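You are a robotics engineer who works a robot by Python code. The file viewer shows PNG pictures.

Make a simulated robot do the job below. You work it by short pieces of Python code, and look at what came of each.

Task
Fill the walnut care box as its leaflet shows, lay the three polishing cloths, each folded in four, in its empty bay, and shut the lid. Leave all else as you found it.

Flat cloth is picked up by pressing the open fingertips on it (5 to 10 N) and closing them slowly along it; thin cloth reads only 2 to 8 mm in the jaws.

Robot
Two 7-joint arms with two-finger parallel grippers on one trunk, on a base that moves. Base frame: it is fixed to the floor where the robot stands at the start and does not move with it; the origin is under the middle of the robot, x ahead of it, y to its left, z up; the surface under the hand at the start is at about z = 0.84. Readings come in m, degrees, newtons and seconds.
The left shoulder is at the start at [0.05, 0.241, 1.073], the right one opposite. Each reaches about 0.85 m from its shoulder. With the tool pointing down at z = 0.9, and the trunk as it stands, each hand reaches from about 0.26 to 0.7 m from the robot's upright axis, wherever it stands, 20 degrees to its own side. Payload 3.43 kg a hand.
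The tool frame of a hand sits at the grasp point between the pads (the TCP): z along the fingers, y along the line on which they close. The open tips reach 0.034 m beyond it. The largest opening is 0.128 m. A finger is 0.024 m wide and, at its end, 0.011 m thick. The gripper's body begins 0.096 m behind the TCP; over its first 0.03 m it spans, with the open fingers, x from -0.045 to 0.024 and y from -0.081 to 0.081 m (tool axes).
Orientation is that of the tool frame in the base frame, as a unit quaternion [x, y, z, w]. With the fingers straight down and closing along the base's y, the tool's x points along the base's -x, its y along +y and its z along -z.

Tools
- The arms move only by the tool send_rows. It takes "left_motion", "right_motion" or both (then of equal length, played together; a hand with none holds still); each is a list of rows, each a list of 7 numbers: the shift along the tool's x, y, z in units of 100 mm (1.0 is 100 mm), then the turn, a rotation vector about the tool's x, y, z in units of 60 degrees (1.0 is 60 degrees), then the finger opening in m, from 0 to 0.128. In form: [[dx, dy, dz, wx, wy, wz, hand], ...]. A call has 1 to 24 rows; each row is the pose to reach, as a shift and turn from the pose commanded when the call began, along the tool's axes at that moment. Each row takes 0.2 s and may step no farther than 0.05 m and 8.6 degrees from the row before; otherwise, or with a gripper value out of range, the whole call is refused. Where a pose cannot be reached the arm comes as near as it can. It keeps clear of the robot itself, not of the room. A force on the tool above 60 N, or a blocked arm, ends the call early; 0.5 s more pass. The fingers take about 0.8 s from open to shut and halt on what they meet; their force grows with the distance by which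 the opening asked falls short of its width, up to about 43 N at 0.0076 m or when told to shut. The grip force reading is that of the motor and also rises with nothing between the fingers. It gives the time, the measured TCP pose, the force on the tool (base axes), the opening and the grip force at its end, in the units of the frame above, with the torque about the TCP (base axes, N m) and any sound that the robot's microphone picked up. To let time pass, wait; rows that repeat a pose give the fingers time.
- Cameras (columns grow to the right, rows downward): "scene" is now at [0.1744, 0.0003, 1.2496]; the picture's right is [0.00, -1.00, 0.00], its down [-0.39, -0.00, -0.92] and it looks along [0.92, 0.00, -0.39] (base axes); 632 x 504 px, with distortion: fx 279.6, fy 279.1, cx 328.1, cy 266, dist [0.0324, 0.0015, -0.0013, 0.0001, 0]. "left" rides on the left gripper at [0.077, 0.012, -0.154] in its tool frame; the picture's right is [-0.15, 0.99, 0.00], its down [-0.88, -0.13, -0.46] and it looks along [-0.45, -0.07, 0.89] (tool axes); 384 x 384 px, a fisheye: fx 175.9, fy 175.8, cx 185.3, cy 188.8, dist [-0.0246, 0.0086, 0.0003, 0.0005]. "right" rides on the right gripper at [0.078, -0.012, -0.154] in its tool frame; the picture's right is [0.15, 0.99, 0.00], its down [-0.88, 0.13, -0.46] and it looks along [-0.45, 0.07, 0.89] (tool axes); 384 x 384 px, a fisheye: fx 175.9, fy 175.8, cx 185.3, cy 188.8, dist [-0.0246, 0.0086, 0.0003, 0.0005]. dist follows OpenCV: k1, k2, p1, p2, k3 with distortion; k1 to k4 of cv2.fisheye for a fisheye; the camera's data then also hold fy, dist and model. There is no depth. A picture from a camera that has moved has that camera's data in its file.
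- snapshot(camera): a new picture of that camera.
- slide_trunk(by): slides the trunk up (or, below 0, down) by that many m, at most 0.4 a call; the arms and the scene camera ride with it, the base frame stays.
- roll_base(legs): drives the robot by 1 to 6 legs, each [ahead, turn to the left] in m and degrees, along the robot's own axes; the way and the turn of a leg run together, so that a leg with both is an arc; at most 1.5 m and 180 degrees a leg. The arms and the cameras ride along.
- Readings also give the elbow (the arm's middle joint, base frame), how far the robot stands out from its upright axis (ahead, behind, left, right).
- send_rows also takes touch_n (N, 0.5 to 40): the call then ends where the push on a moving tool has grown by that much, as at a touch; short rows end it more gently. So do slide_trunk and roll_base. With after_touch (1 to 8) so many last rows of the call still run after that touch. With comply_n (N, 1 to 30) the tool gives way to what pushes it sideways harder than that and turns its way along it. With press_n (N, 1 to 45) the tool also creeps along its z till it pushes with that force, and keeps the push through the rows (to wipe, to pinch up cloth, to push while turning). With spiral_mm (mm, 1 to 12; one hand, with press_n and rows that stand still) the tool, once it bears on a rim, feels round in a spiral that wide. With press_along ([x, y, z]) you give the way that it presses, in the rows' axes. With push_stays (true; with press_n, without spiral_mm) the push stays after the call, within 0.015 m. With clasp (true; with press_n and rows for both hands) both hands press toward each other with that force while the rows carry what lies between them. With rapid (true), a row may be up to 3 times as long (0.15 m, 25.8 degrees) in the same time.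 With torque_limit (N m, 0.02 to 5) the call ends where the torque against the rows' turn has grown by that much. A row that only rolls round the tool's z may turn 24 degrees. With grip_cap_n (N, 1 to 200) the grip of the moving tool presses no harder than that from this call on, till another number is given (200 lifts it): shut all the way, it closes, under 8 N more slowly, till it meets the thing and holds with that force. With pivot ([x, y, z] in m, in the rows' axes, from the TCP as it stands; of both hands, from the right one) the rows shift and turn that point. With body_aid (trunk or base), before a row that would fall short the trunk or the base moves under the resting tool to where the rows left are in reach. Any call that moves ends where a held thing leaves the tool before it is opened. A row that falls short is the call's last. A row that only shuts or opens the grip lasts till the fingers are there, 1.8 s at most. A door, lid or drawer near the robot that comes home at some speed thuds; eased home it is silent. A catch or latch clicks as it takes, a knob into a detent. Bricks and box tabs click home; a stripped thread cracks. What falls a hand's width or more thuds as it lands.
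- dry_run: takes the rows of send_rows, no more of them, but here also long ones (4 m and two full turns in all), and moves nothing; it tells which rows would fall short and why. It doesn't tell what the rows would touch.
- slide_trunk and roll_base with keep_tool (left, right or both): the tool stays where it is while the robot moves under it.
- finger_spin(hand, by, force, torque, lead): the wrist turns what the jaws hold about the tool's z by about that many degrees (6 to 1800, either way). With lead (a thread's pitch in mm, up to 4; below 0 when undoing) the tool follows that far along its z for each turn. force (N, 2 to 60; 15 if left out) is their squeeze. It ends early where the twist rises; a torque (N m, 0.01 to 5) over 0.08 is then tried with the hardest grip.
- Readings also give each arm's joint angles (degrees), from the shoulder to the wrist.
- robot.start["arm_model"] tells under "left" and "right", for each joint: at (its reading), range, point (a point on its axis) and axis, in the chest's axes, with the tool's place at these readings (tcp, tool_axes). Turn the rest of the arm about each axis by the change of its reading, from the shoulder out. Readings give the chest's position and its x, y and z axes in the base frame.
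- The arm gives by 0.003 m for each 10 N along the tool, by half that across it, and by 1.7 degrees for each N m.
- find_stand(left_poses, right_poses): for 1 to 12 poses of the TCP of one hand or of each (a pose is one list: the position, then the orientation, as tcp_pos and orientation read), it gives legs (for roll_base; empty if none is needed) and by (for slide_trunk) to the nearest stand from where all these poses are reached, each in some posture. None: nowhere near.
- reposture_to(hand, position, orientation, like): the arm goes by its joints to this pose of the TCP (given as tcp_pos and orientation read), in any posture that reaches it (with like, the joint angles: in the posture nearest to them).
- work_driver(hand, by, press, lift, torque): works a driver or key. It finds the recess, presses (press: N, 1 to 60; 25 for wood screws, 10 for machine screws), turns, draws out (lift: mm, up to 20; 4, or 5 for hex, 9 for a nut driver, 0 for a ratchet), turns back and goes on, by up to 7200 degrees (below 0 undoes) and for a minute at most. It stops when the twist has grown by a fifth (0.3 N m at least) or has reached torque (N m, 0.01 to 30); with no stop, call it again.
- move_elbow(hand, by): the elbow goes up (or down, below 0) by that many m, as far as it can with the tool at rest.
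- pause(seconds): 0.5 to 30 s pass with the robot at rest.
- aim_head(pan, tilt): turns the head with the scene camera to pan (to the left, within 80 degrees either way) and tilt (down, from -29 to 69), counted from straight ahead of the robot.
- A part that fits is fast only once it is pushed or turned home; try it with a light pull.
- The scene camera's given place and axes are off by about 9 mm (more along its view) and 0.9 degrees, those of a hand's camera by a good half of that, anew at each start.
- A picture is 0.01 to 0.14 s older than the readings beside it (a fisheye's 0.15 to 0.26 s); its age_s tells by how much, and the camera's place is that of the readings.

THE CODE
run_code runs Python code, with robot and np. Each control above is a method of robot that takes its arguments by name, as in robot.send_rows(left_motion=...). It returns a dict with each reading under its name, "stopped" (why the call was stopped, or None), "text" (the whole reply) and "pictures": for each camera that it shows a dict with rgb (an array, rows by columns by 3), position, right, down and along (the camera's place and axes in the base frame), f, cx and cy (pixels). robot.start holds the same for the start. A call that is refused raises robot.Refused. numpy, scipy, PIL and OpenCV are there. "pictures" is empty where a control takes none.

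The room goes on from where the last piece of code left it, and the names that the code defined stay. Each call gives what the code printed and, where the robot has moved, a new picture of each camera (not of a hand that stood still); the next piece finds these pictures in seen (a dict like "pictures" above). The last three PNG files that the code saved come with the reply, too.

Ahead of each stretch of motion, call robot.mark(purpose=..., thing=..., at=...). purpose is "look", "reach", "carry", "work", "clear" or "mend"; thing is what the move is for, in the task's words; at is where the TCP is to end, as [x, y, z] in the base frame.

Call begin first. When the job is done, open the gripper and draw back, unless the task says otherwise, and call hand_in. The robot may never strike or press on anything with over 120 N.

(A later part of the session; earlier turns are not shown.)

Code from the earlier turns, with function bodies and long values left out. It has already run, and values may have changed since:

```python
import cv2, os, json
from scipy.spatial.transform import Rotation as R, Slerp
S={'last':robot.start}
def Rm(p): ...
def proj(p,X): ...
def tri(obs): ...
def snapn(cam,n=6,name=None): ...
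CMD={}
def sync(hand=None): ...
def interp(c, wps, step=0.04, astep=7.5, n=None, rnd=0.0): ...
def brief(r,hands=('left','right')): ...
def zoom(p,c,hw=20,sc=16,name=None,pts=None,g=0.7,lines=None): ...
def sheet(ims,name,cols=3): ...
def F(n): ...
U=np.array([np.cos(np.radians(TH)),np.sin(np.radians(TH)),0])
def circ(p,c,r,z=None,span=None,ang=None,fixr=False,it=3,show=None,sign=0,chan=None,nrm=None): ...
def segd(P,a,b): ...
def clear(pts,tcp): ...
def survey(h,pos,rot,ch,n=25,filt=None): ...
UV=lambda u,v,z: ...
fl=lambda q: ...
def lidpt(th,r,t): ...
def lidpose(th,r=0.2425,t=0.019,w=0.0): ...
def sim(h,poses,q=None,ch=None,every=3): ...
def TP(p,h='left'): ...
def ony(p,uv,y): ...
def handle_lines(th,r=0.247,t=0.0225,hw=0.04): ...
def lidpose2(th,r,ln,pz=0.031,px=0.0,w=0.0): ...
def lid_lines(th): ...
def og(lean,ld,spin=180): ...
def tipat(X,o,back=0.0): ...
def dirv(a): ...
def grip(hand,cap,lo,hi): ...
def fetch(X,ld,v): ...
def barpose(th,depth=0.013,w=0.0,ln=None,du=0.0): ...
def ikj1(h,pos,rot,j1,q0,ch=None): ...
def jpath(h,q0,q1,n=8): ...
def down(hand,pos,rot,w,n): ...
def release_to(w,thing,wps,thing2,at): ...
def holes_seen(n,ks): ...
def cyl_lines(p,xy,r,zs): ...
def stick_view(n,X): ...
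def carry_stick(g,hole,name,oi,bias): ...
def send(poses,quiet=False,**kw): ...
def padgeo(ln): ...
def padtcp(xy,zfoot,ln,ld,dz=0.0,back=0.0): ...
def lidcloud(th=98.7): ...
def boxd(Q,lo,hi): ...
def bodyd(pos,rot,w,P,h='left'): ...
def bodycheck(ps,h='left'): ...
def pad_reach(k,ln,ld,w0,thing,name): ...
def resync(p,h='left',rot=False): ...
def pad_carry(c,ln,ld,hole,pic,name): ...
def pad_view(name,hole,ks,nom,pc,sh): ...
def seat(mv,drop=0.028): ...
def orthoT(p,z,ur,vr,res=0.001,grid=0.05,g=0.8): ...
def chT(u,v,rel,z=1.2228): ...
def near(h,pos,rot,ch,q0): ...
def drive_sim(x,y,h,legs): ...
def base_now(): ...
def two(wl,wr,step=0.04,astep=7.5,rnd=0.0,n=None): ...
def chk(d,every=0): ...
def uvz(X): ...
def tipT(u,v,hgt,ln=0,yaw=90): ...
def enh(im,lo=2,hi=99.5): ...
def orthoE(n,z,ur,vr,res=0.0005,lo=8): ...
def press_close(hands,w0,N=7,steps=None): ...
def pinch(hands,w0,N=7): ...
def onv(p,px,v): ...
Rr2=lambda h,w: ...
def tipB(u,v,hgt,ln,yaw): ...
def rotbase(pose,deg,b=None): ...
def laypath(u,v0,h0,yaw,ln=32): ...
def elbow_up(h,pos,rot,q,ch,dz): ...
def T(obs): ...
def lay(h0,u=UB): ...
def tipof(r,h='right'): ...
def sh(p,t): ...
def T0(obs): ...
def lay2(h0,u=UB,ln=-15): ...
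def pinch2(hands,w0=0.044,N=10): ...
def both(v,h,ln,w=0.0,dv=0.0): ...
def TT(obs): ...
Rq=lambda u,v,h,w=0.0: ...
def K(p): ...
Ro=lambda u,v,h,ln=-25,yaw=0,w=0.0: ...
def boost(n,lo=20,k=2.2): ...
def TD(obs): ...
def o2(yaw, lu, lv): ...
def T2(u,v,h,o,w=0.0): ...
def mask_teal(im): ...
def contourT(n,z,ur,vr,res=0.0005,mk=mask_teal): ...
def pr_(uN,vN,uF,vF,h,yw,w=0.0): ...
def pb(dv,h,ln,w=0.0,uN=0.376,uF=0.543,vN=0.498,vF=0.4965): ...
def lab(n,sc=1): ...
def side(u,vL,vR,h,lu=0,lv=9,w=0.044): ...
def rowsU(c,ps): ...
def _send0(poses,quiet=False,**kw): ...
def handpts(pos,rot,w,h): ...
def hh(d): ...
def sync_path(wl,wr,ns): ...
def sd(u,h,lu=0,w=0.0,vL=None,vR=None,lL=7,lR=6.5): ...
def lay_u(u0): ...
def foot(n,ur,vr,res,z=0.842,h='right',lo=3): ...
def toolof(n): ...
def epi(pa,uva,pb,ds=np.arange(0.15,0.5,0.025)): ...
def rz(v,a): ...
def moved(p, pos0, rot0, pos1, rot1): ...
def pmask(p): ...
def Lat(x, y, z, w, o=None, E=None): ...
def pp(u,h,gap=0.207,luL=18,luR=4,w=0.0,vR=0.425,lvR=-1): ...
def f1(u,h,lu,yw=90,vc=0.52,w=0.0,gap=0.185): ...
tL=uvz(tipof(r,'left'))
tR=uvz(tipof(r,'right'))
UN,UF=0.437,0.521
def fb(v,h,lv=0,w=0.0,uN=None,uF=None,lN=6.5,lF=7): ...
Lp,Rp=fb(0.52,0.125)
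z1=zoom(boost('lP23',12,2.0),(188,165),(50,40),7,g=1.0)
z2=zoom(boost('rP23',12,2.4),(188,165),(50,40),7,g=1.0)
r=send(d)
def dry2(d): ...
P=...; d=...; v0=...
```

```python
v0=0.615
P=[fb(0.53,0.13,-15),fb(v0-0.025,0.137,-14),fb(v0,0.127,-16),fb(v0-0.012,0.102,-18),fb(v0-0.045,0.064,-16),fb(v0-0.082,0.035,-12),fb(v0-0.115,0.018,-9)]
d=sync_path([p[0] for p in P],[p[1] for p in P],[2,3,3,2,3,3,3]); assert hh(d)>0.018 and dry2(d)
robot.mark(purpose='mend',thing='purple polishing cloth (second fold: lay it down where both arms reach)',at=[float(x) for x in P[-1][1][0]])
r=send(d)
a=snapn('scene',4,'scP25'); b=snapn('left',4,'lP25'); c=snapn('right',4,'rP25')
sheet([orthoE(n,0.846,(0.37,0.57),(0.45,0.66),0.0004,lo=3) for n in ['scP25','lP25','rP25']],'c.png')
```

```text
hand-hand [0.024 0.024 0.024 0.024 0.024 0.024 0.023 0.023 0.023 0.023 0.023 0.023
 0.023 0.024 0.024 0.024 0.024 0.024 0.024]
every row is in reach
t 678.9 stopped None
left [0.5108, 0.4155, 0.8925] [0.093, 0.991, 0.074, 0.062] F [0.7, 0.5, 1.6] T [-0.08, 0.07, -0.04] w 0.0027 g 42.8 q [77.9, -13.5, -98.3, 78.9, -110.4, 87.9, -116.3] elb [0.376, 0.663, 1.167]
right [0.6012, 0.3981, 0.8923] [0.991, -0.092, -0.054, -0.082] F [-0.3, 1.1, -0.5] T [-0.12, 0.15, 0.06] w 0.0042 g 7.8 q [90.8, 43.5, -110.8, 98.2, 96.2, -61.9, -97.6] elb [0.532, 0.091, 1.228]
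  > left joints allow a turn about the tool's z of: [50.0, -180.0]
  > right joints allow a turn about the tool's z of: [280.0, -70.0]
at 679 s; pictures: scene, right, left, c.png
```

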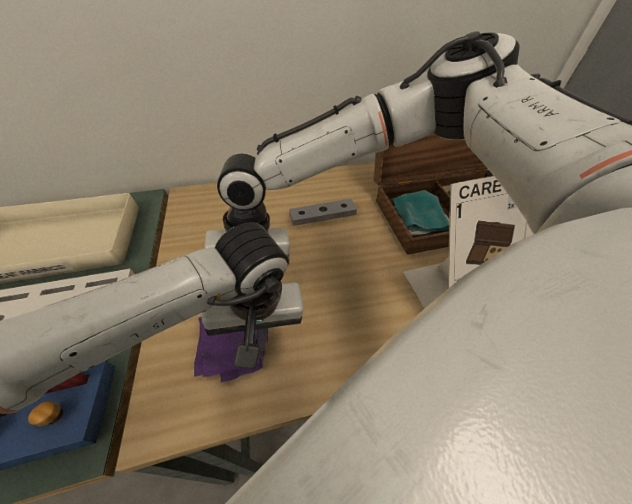

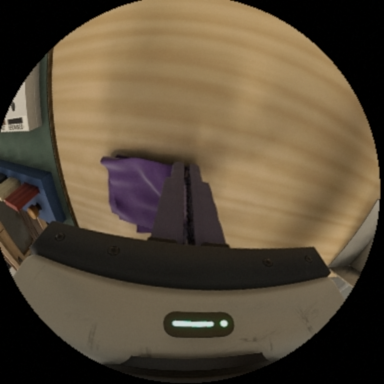

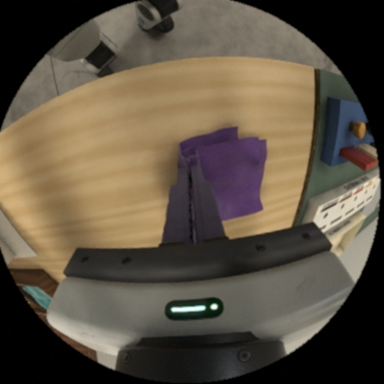

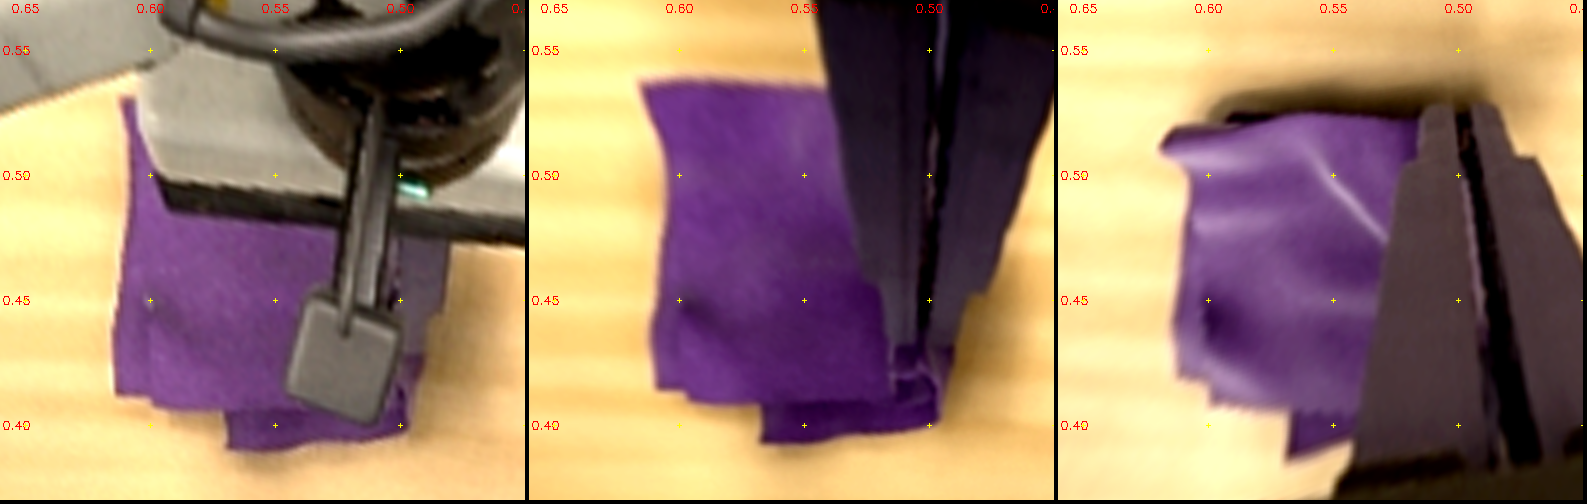

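```python
a=snapn('scene',10,'scP25'); b=snapn('left',10,'lP25'); c=snapn('right',10,'rP25')
z1=zoom(boost('lP25',25,2.8),(222,170),(55,50),8,g=1.0); z2=zoom(boost('rP25',15,3.2),(145,195),(50,50),8,g=1.0); z0=zoom(boost('scP25',15,4.0),(230,355),(45,32),10,g=1.0)
sheet([z1,z2],'a.png',2); sheet([z0],'b.png',1)
```

```text
at 679 s; pictures: a.png, b.png
```

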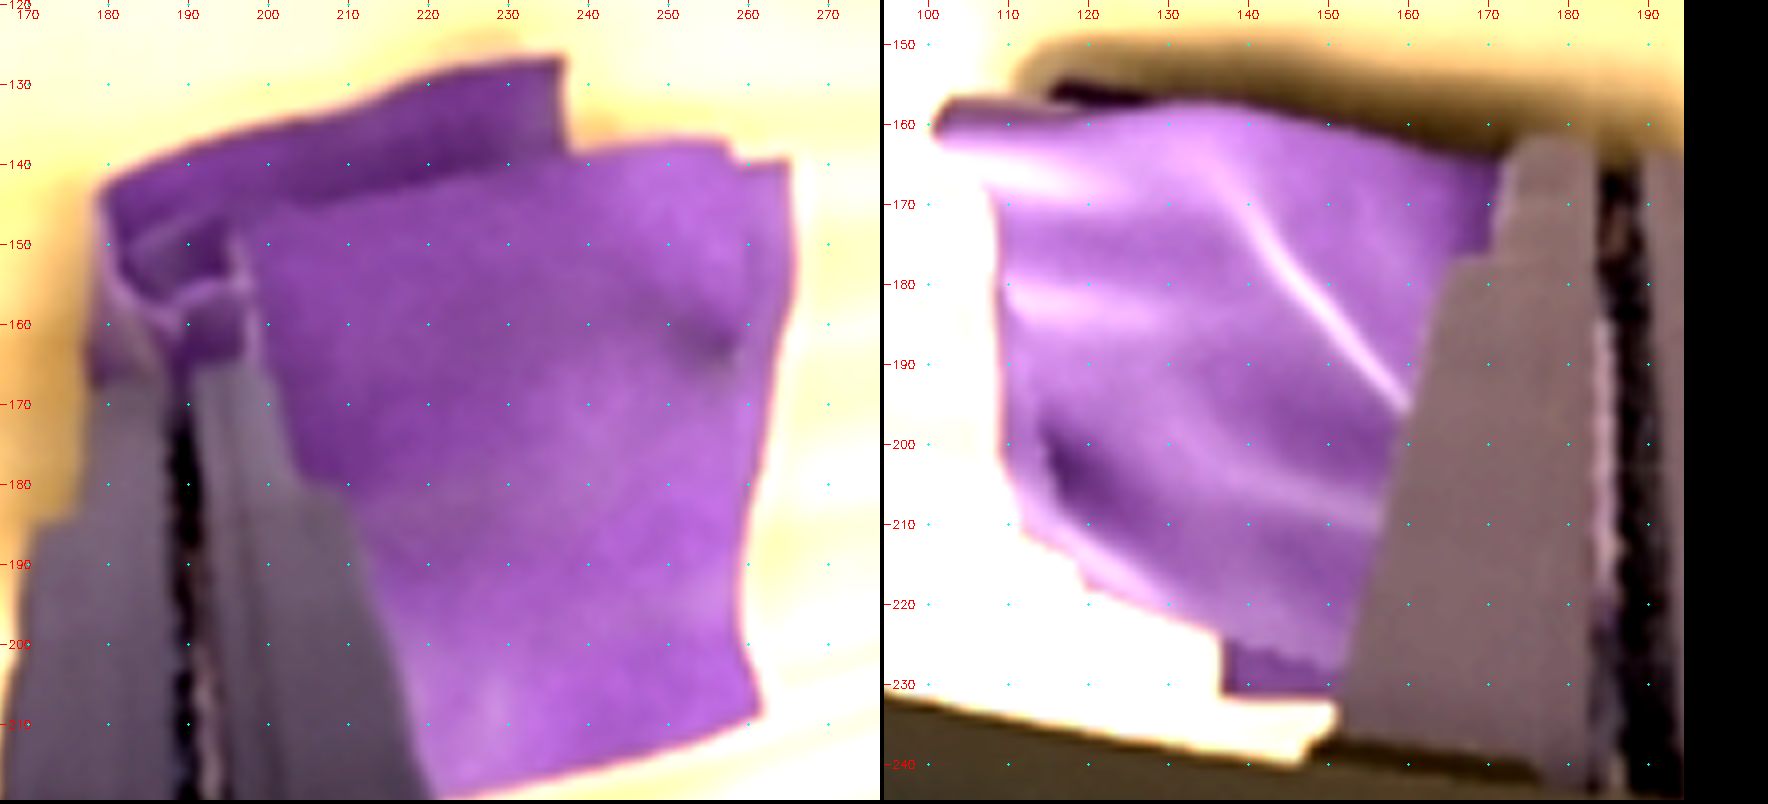

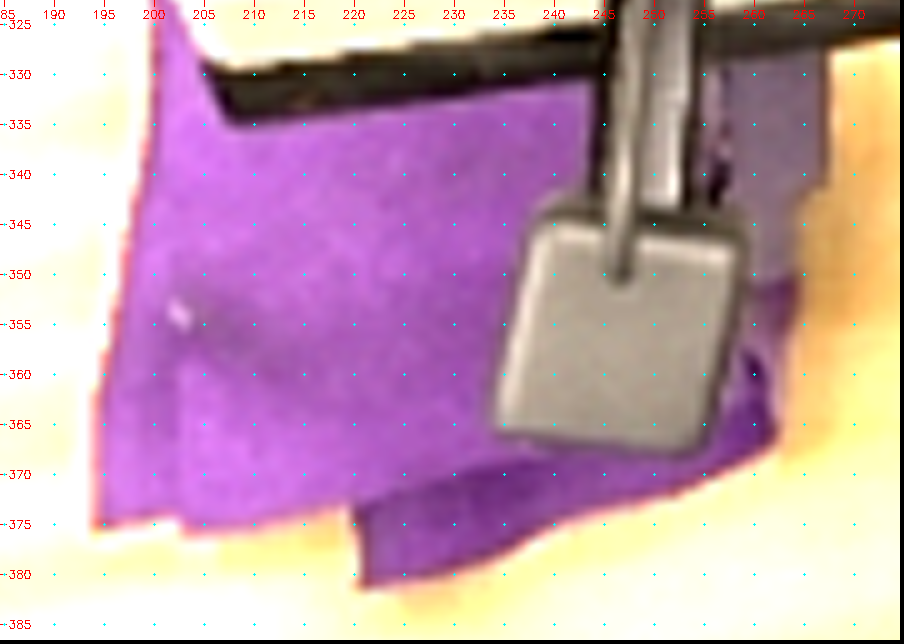

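```python
P=[fb(0.482,0.016,-6),fb(0.464,0.013,-3)]
d=sync_path([p[0] for p in P],[p[1] for p in P],[2,2]); assert hh(d)>0.018 and dry2(d)
robot.mark(purpose='work',thing='purple polishing cloth (second fold: draw the halves even)',at=[float(x) for x in P[-1][1][0]])
r=send(d)
a=snapn('scene',8,'scP26'); b=snapn('left',8,'lP26'); c=snapn('right',8,'rP26')
sheet([orthoE(n,0.845,(0.37,0.57),(0.42,0.63),0.0004,lo=3) for n in ['scP26','lP26','rP26']],'c.png')
z1=zoom(boost('lP26',25,2.8),(222,170),(55,50),8,g=1.0); z2=zoom(boost('rP26',15,3.2),(145,195),(50,50),8,g=1.0); sheet([z1,z2],'a.png',2)
```

```text
hand-hand [0.025 0.025 0.025 0.025]
every row is in reach
t 680.1 stopped None
left [0.5058, 0.3838, 0.8885] [0.092, 0.994, 0.023, 0.058] F [-0.2, 1.4, -0.4] T [-0.17, -0.12, -0.03] w 0.0027 g 43.4 q [75.9, -14.6, -96.7, 77.7, -109.9, 84.2, -116.4] elb [0.374, 0.656, 1.158]
right [0.5962, 0.3657, 0.8878] [0.994, -0.092, -0.057, -0.031] F [-2.1, 1.1, -0.4] T [-0.19, -0.17, 0.0] w 0.0042 g 7.3 q [91.6, 44.8, -112.3, 99.2, 95.3, -66.7, -97.3] elb [0.53, 0.084, 1.231]
  > left joints allow a turn about the tool's z of: [50.0, -140.0]
  > right joints allow a turn about the tool's z of: [270.0, -70.0]
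at 680 s; pictures: scene, right, left, c.png, a.png
```

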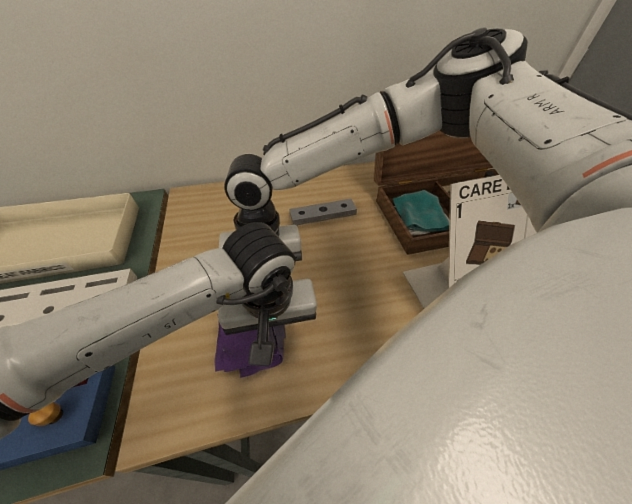

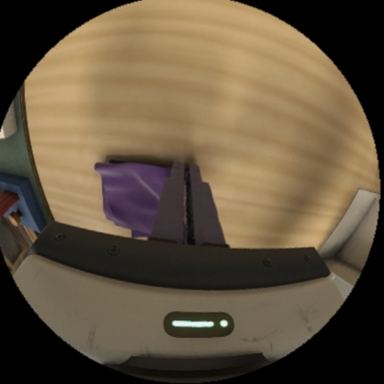

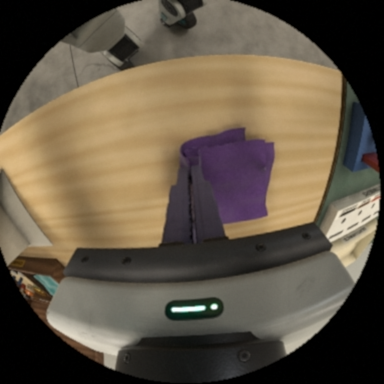

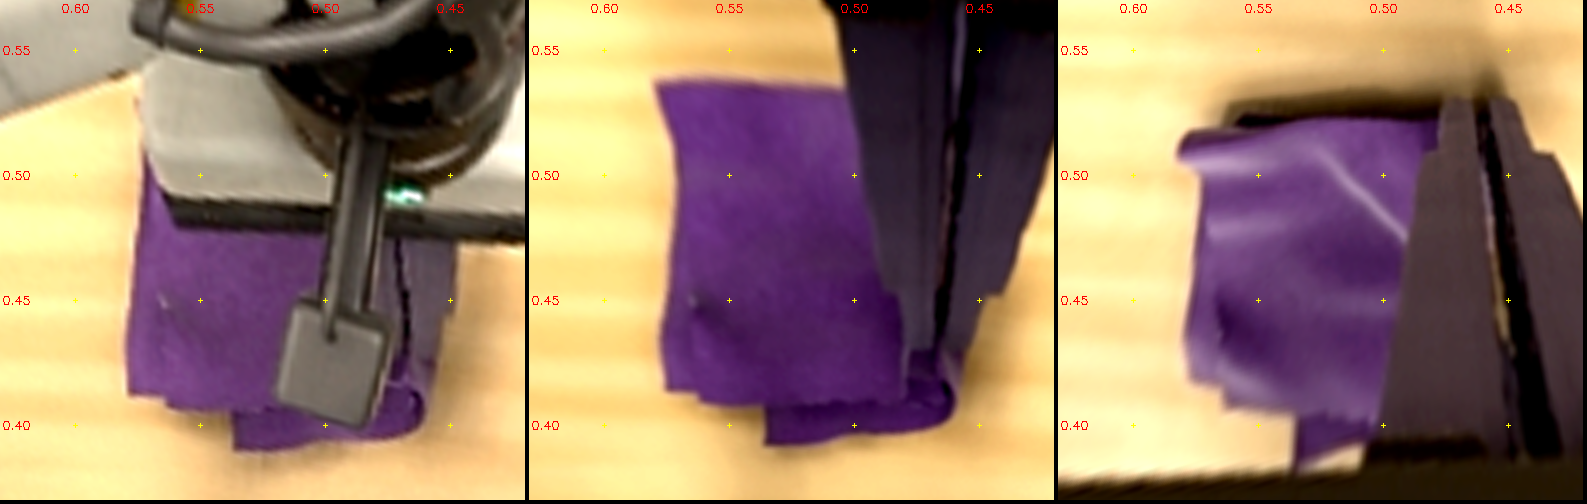

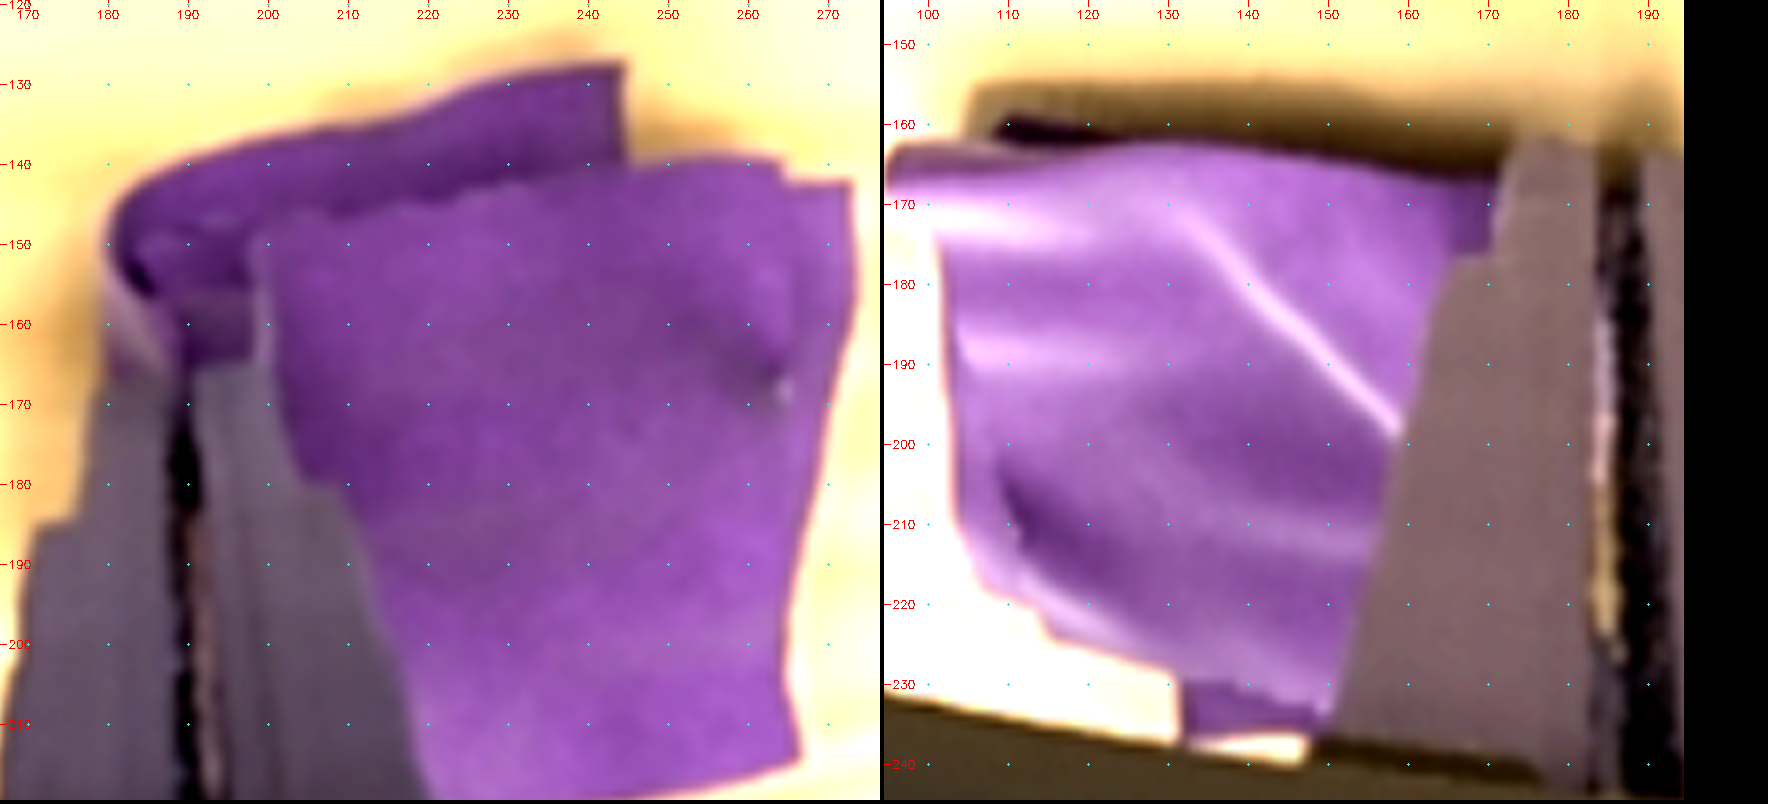

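```python
for v0,le in [(0.385,35),(0.37,38)]:
    P=[fb(0.475,0.05,0),fb(0.48,0.11,4),fb(0.44,0.138,12),fb(v0+0.008,0.135,20),fb(v0,0.122,24),fb(v0+0.014,0.098,27),fb(v0+0.048,0.060,31),fb(v0+0.085,0.032,le-2),fb(v0+0.118,0.016,le)]
    d=sync_path([p[0] for p in P],[p[1] for p in P],[2,2,2,2,1,2,3,3,3]); hh(d); chk(d); dry2(d)
```

```text
hand-hand [0.025 0.025 0.025 0.025 0.025 0.024 0.023 0.022 0.02  0.019 0.019 0.018
 0.017 0.016 0.016 0.015 0.015 0.014 0.014 0.013]
left min clearance [0.616 0.323 0.243] max err 0.0 end q [  60.   14.  -79.   85.  -94.   65. -148.]
body: lid 0.449 leaflet 0.214
right min clearance [0.139 0.137 0.252] max err 0.0 end q [  86.    2. -118.   51.  103. -101. -102.]
body: lid 0.376 leaflet 0.217
every row is in reach
hand-hand [0.025 0.025 0.025 0.025 0.025 0.024 0.023 0.022 0.02  0.019 0.019 0.018
 0.017 0.016 0.015 0.014 0.013 0.012 0.012 0.011]
left min clearance [0.616 0.323 0.228] max err 0.0 end q [  59.   13.  -78.   84.  -92.   64. -150.]
body: lid 0.441 leaflet 0.199
right min clearance [0.139 0.137 0.238] max err 0.0 end q [  85.    2. -119.   52.  103. -102. -101.]
body: lid 0.366 leaflet 0.202
every row is in reach
at 680 s; pictures: scene
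```

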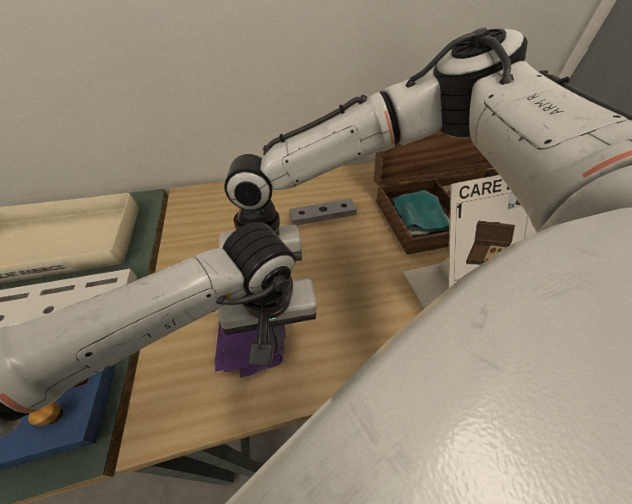

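```python
def fb(v,h,lv=0,w=0.0,uN=None,uF=None,lN=6.5,lF=7):
    M=R.from_rotvec(-np.radians(lv)*U)
    return T2(UN if uN is None else uN,v+0.001,h,M*o2(-1,lN,0),w),T2(UF if uF is None else uF,v-0.001,h,M*o2(179,-lF,0),w)
v0,le=0.375,38
P=[fb(0.475,0.05,0),fb(0.48,0.11,4),fb(0.44,0.138,12),fb(v0+0.008,0.135,20),fb(v0,0.122,24),fb(v0+0.014,0.098,27),fb(v0+0.048,0.060,31),fb(v0+0.085,0.032,le-2),fb(v0+0.122,0.016,le)]
d=sync_path([p[0] for p in P],[p[1] for p in P],[2,2,2,2,1,2,3,3,3]); assert hh(d)>0.02 and dry2(d); chk(d)
robot.mark(purpose='mend',thing='purple polishing cloth (second fold: lay it again with even ends)',at=[float(x) for x in P[-1][1][0]])
r=send(d)
a=snapn('scene',8,'scP27'); b=snapn('left',8,'lP27'); c=snapn('right',8,'rP27')
sheet([orthoE(n,0.845,(0.37,0.57),(0.35,0.56),0.0004,lo=3) for n in ['scP27','lP27','rP27']],'c.png')
z1=zoom(boost('lP27',25,2.8),(150,180),(55,55),8,g=1.0); z2=zoom(boost('rP27',15,3.2),(225,195),(50,55),8,g=1.0); sheet([z1,z2],'a.png',2)
```

```text
hand-hand [0.025 0.025 0.025 0.025 0.025 0.025 0.025 0.025 0.025 0.025 0.025 0.025
 0.025 0.025 0.025 0.025 0.025 0.025 0.025 0.025]
every row is in reach
left min clearance [0.616 0.323 0.233] max err 0.0 end q [  58.   15.  -78.   86.  -93.   63. -148.]
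body: lid 0.443 leaflet 0.204
right min clearance [0.139 0.137 0.243] max err 0.0 end q [  84.   -0. -119.   46.  104. -103. -102.]
body: lid 0.369 leaflet 0.208
t 684.8 stopped None
left [0.5145, 0.4392, 0.8839] [0.072, 0.942, -0.326, 0.03] F [2.0, 0.3, -2.8] T [-0.1, 0.11, -0.28] w 0.0027 g 43.2 q [58.6, 14.8, -78.3, 86.0, -92.9, 62.8, -147.8] elb [0.297, 0.795, 1.077]
right [0.6047, 0.421, 0.8837] [0.938, -0.108, -0.08, 0.318] F [0.2, 1.0, -0.6] T [-0.2, 0.05, 0.11] w 0.0042 g 7.2 q [84.2, 0.0, -119.5, 46.6, 104.0, -103.1, -101.9] elb [0.522, 0.319, 1.191]
  > left joints allow a turn about the tool's z of: [20.0, -320.0]
  > right joints allow a turn about the tool's z of: [280.0, -70.0]
at 685 s; pictures: scene, right, left, c.png, a.png
```

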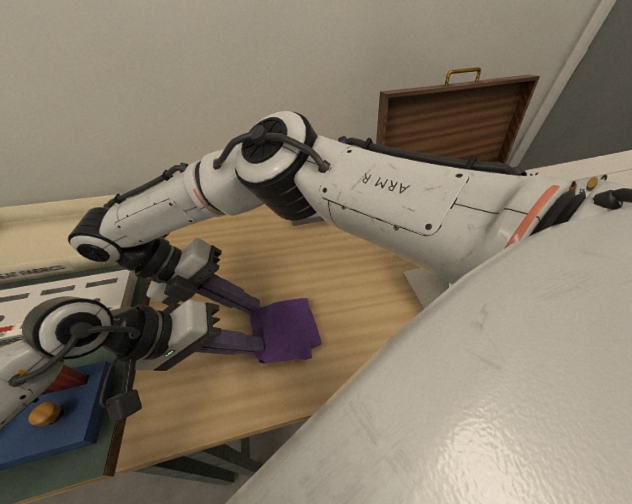

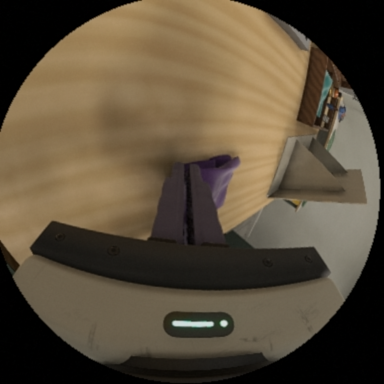

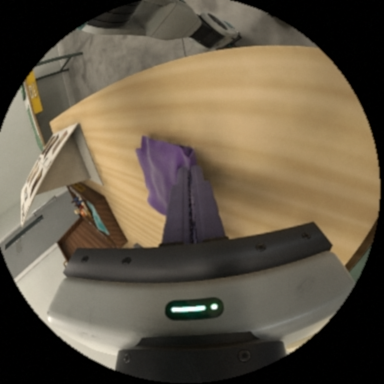

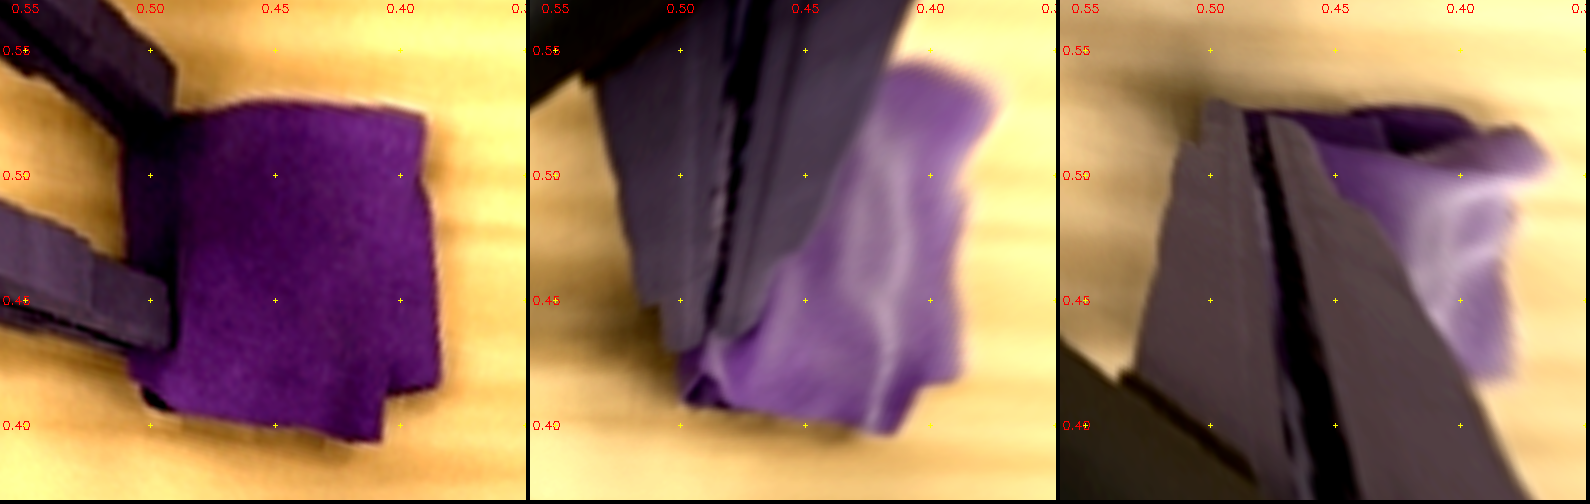

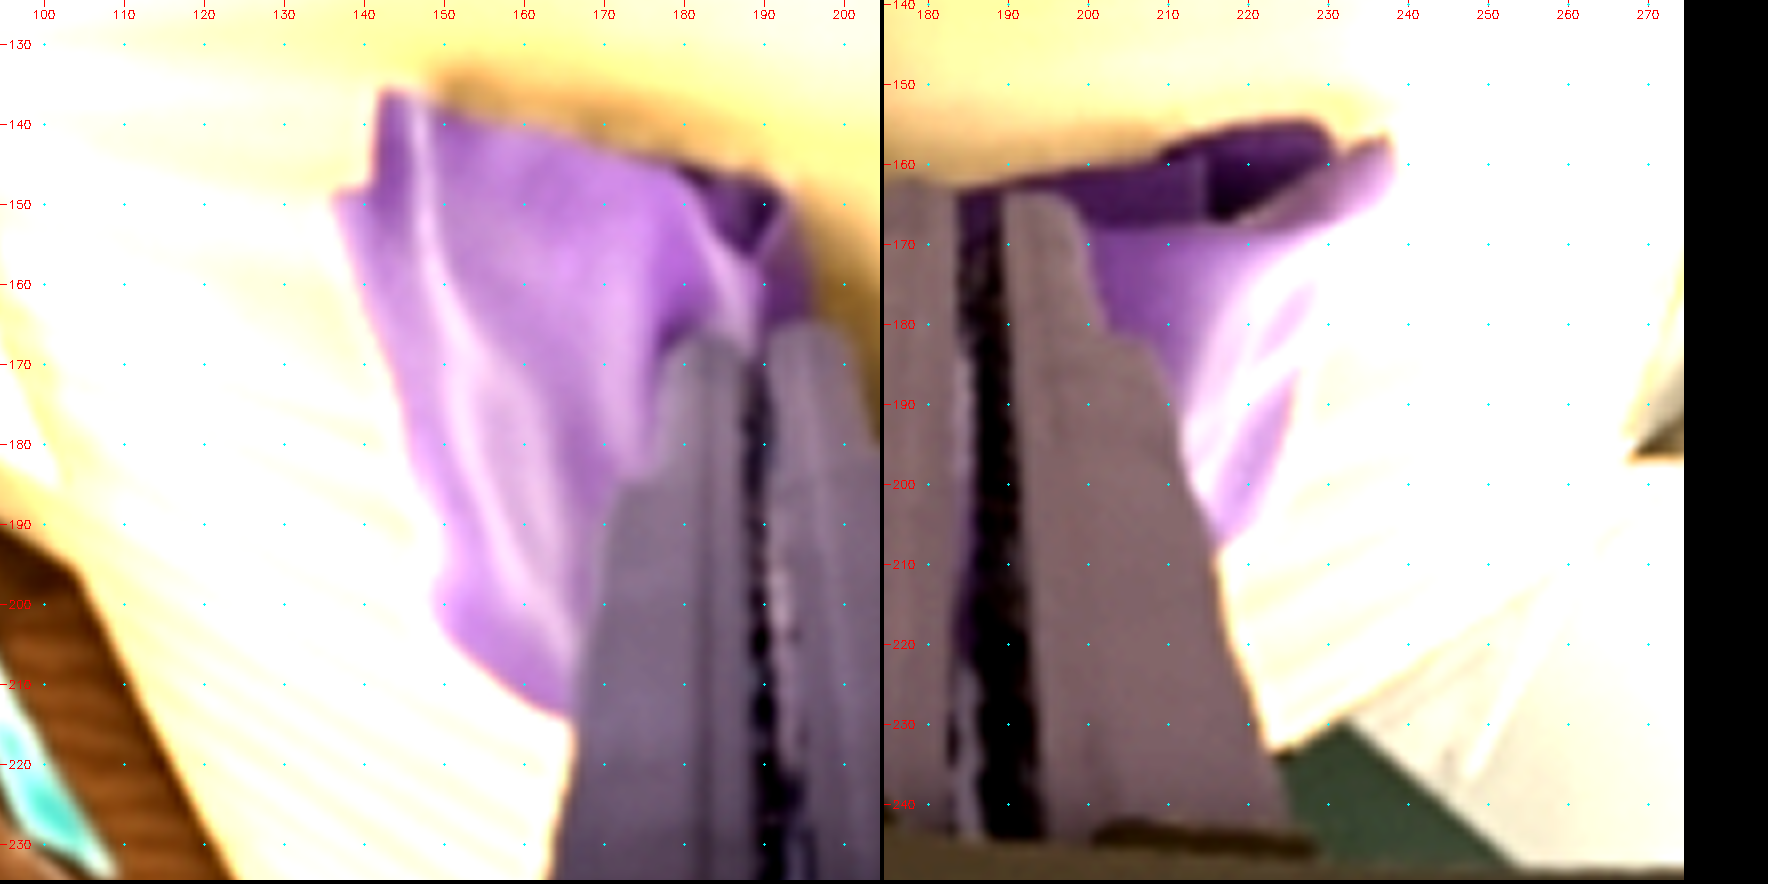

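```python
for a_,b_ in [((139.5,102.5),(448.5,224)),((194,186),(392.5,198)),((129,166),(438,197)),((205,128),(405,225)),((190,123),(414,223)),((160,186),(424,190)),((150,183),(424,190)),((175,188),(405,194))]:
    X,e=tri([(F('rA16'),a_),(F('scA16'),b_)]); print(a_,b_,(uvz(X)-[0,0,0.841]).round(3),e)
ims=[]
BC=UV(0.70,0.035,0.865)
for n in ['rP1','rP4','rP13','rP27','scP22','lP6']:
    p=F(n); c=proj(p,BC[None])[0]; dist=np.linalg.norm(np.array(p['position'])-BC); hw=int(p['f']*0.13/dist)
    z=zoom(boost(n,8,2.2),c,hw,max(3,int(230/hw)),g=0.85); z=cv2.resize(z,(460,460)); cv2.putText(z,n,(330,450),0,0.7,(255,255,0),2); ims.append(z)
sheet(ims,'a.png',3)
```

```text
(139.5, 102.5) (448.5, 224) [0.631 0.001 0.035] [0.0047, 0.0047]
(194, 186) (392.5, 198) [0.773 0.097 0.03 ] [0.0006, 0.0006]
(129, 166) (438, 197) [ 0.739 -0.022  0.034] [0.0002, 0.0002]
(205, 128) (405, 225) [0.666 0.106 0.025] [0.0007, 0.0007]
(190, 123) (414, 223) [0.661 0.082 0.029] [0.0019, 0.0019]
(160, 186) (424, 190) [0.751 0.032 0.065] [0.0105, 0.0105]
(150, 183) (424, 190) [0.759 0.018 0.052] [0.0032, 0.0032]
(175, 188) (405, 194) [0.775 0.061 0.036] [0.0021, 0.0021]
at 685 s; pictures: a.png
```

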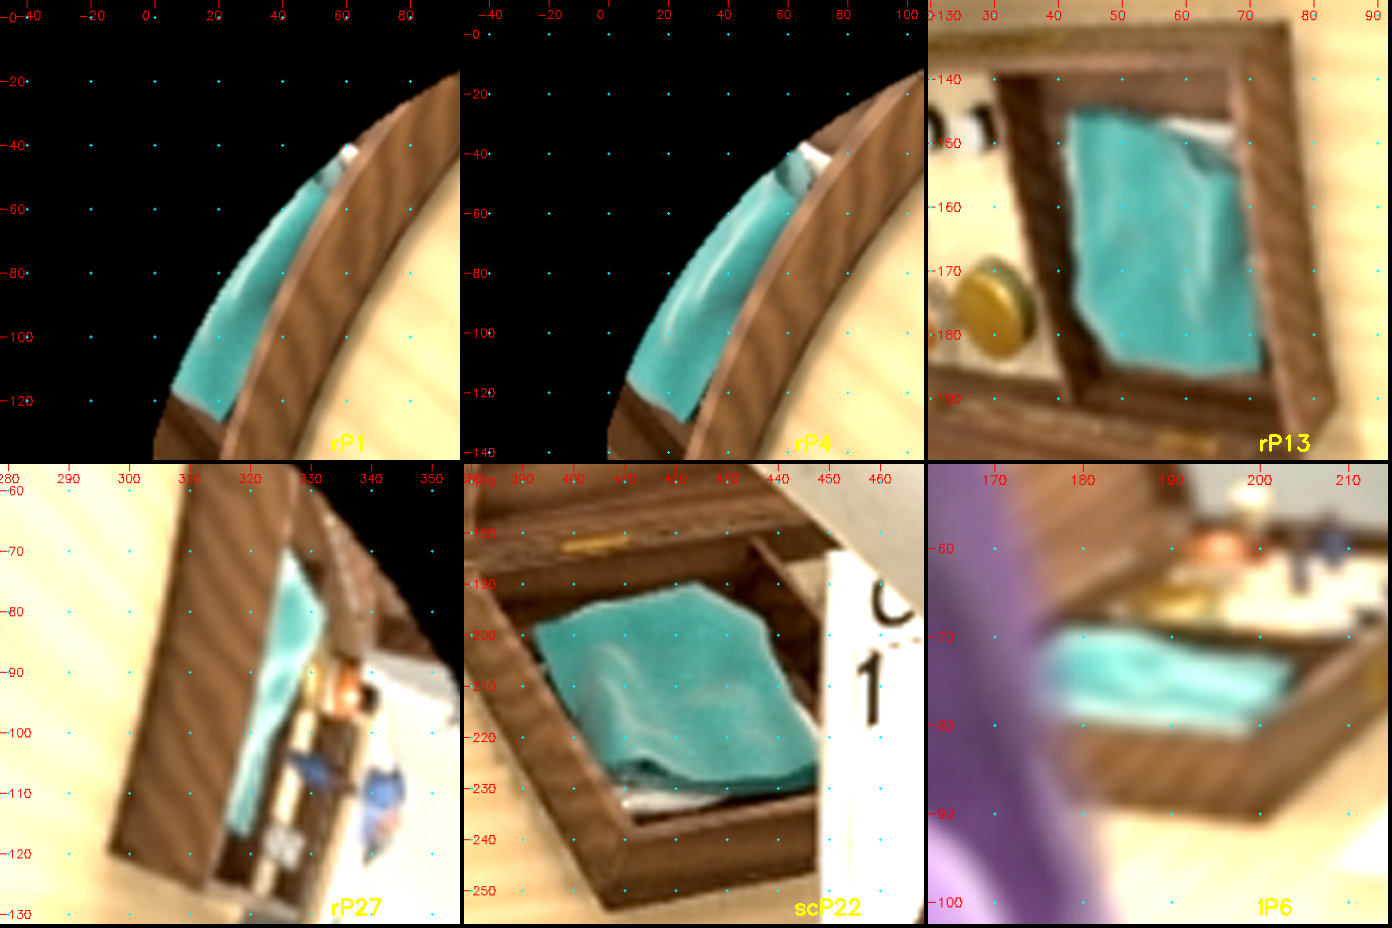

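```python
ve=v0+0.122
P=[fb(ve,0.017,le,0.014),fb(ve,0.017,le,0.015),fb(ve+0.012,0.026,le,0.015),fb(ve+0.028,0.045,le-3,0.015)]
d={'left':[p[0] for p in P],'right':[p[1] for p in P]}
wl=[T2(0.40,0.575,0.09,o2(8,8,24),0.02),T2(0.33,0.68,0.17,o2(45,8,8),0.02)]
wr=[T2(0.52,0.52,0.075,o2(180,-5,18),0.035),T2(0.472,0.49,0.055,o2(180,0,0),0.044)]
cl,cr=d['left'][-1],d['right'][-1]
for a_,b_,n in zip(wl,wr,[3,6]):
    d['left']+=interp(cl,[a_],n=n); d['right']+=interp(cr,[b_],n=n); cl,cr=a_,b_
assert hh(d)>0.02 and dry2(d); chk(d)
robot.mark(purpose='clear',thing='purple polishing cloth (let go after the second fold)',at=[float(x) for x in wr[-1][0]])
r=send(d)
a=snapn('scene',8,'scP28'); b=snapn('left',8,'lP28'); c=snapn('right',8,'rP28')
sheet([orthoE(n,0.846,(0.37,0.57),(0.35,0.56),0.0004,lo=3) for n in ['scP28','lP28','rP28']],'c.png')
z0=zoom(boost('scP28',15,3.6),(287,330),(45,42),9,g=1.0); z2=zoom(boost('rP28',15,3.2),(212,165),(55,55),7,g=1.0); sheet([z0,z2],'a.png',2)
```

```text
hand-hand [0.025 0.025 0.025 0.025 0.037 0.048 0.064 0.065 0.067 0.073 0.08  0.096
 0.122]
every row is in reach
left min clearance [0.713 0.51  0.366] max err 0.0 end q [ 83.  38. -73. 120. -90.  92. -84.]
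body: lid 0.510 leaflet 0.326
right min clearance [0.168 0.17  0.333] max err 0.0 end q [  99.   38. -113.  111.   90.  -71.  -78.]
body: lid 0.446 leaflet 0.265
t 688.1 stopped None
left [0.4357, 0.6192, 1.0452] [-0.301, 0.949, -0.091, 0.033] F [-0.8, 1.1, -0.8] T [-0.18, -0.37, -0.14] w 0.0186 g 0.0 q [81.8, 37.7, -71.7, 120.1, -90.6, 93.7, -83.9] elb [0.251, 0.9, 1.2]
right [0.5481, 0.4035, 0.9299] [0.996, -0.085, 0.004, -0.001] F [-1.6, 0.8, -0.7] T [-0.06, -0.11, -0.04] w 0.0433 g 0.1 q [99.6, 37.7, -113.9, 111.6, 90.1, -70.5, -77.5] elb [0.539, 0.12, 1.2661]
  > left joints allow a turn about the tool's z of: [80.0, -250.0]
  > right joints allow a turn about the tool's z of: [250.0, -90.0]
at 688 s; pictures: scene, right, left, c.png, a.png
```

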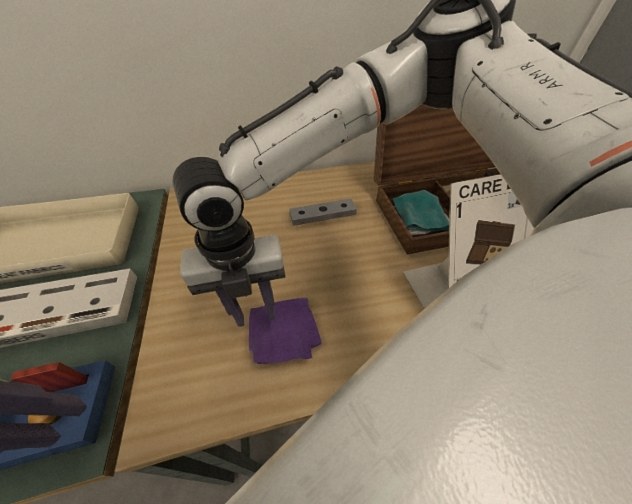

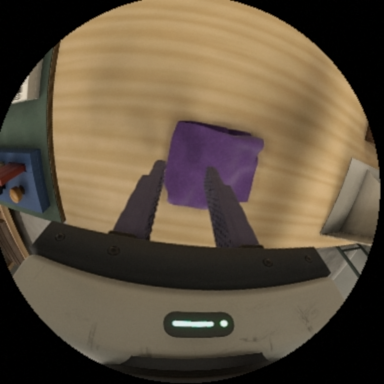

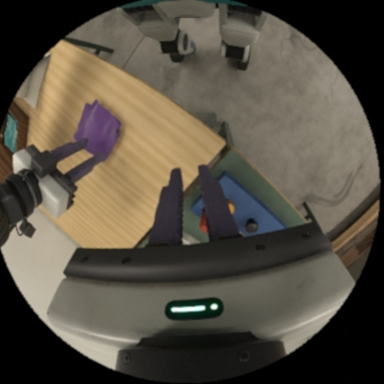

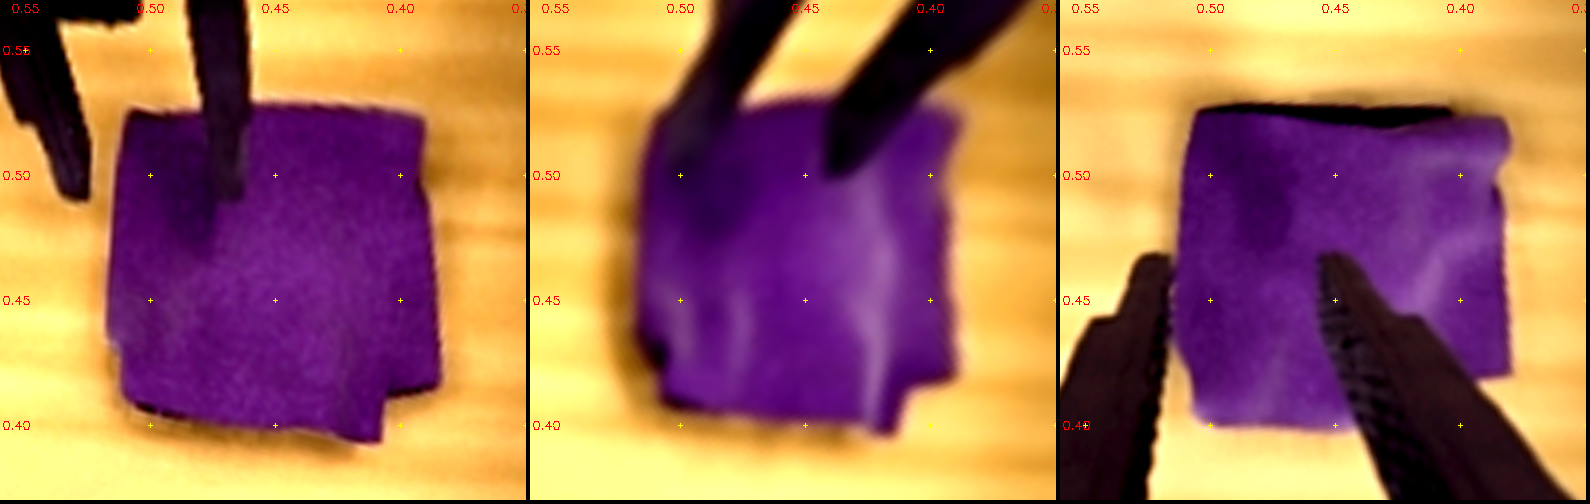

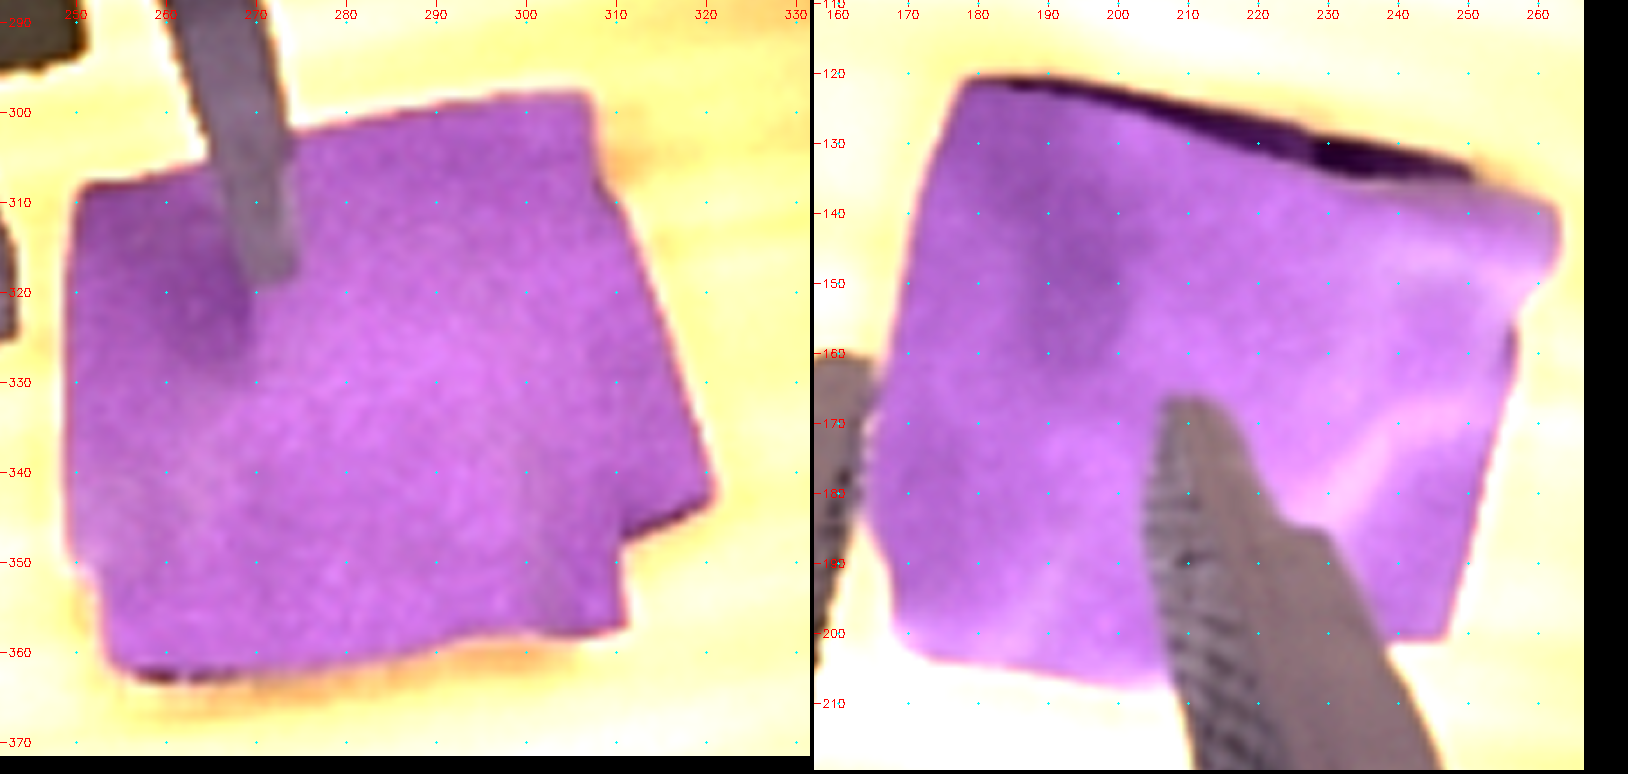

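```python
oy=o2(178,0,0)
ps=interp(CMD['right'],[T2(0.459,0.491,0.03,oy,0.042),T2(0.458,0.491,0.013,oy,0.042)],n=3)
robot.mark(purpose='reach',thing='purple polishing cloth (folded in four, by its crease)',at=[float(x) for x in ps[-1][0]])
r=send({'right':ps},quiet=True)
c=snapn('right',6,'rP29')
r=pinch2(['right'],w0=0.042,N=10); brief(r,['right'])
a=snapn('scene',6,'scP30'); b=snapn('left',6,'lP30'); c=snapn('right',6,'rP30')
z0=zoom(boost('scP30',15,3.6),(287,330),(45,42),9,g=1.0); z2=zoom(boost('rP30',15,3.2),(215,165),(60,60),6,g=1.0); sheet([z0,z2],'a.png',2)
sheet([orthoE(n,0.846,(0.37,0.57),(0.35,0.56),0.0005,lo=3) for n in ['rP29','scP30','lP30','rP30']],'c.png',4)
```

```text
pinched [('right', 0.8771, 8.6, 0.0053, 26.1)] 692.3
t 692.3 stopped None
right [0.535, 0.4084, 0.8771] [0.995, -0.099, 0.004, -0.001] F [-1.5, -0.2, 8.6] T [-0.12, -0.29, 0.06] w 0.0053 g 26.1 q [93.0, 35.1, -116.2, 110.3, 83.0, -66.2, -72.2] elb [0.544, 0.134, 1.236]
at 692 s; pictures: scene, right, a.png, c.png
```

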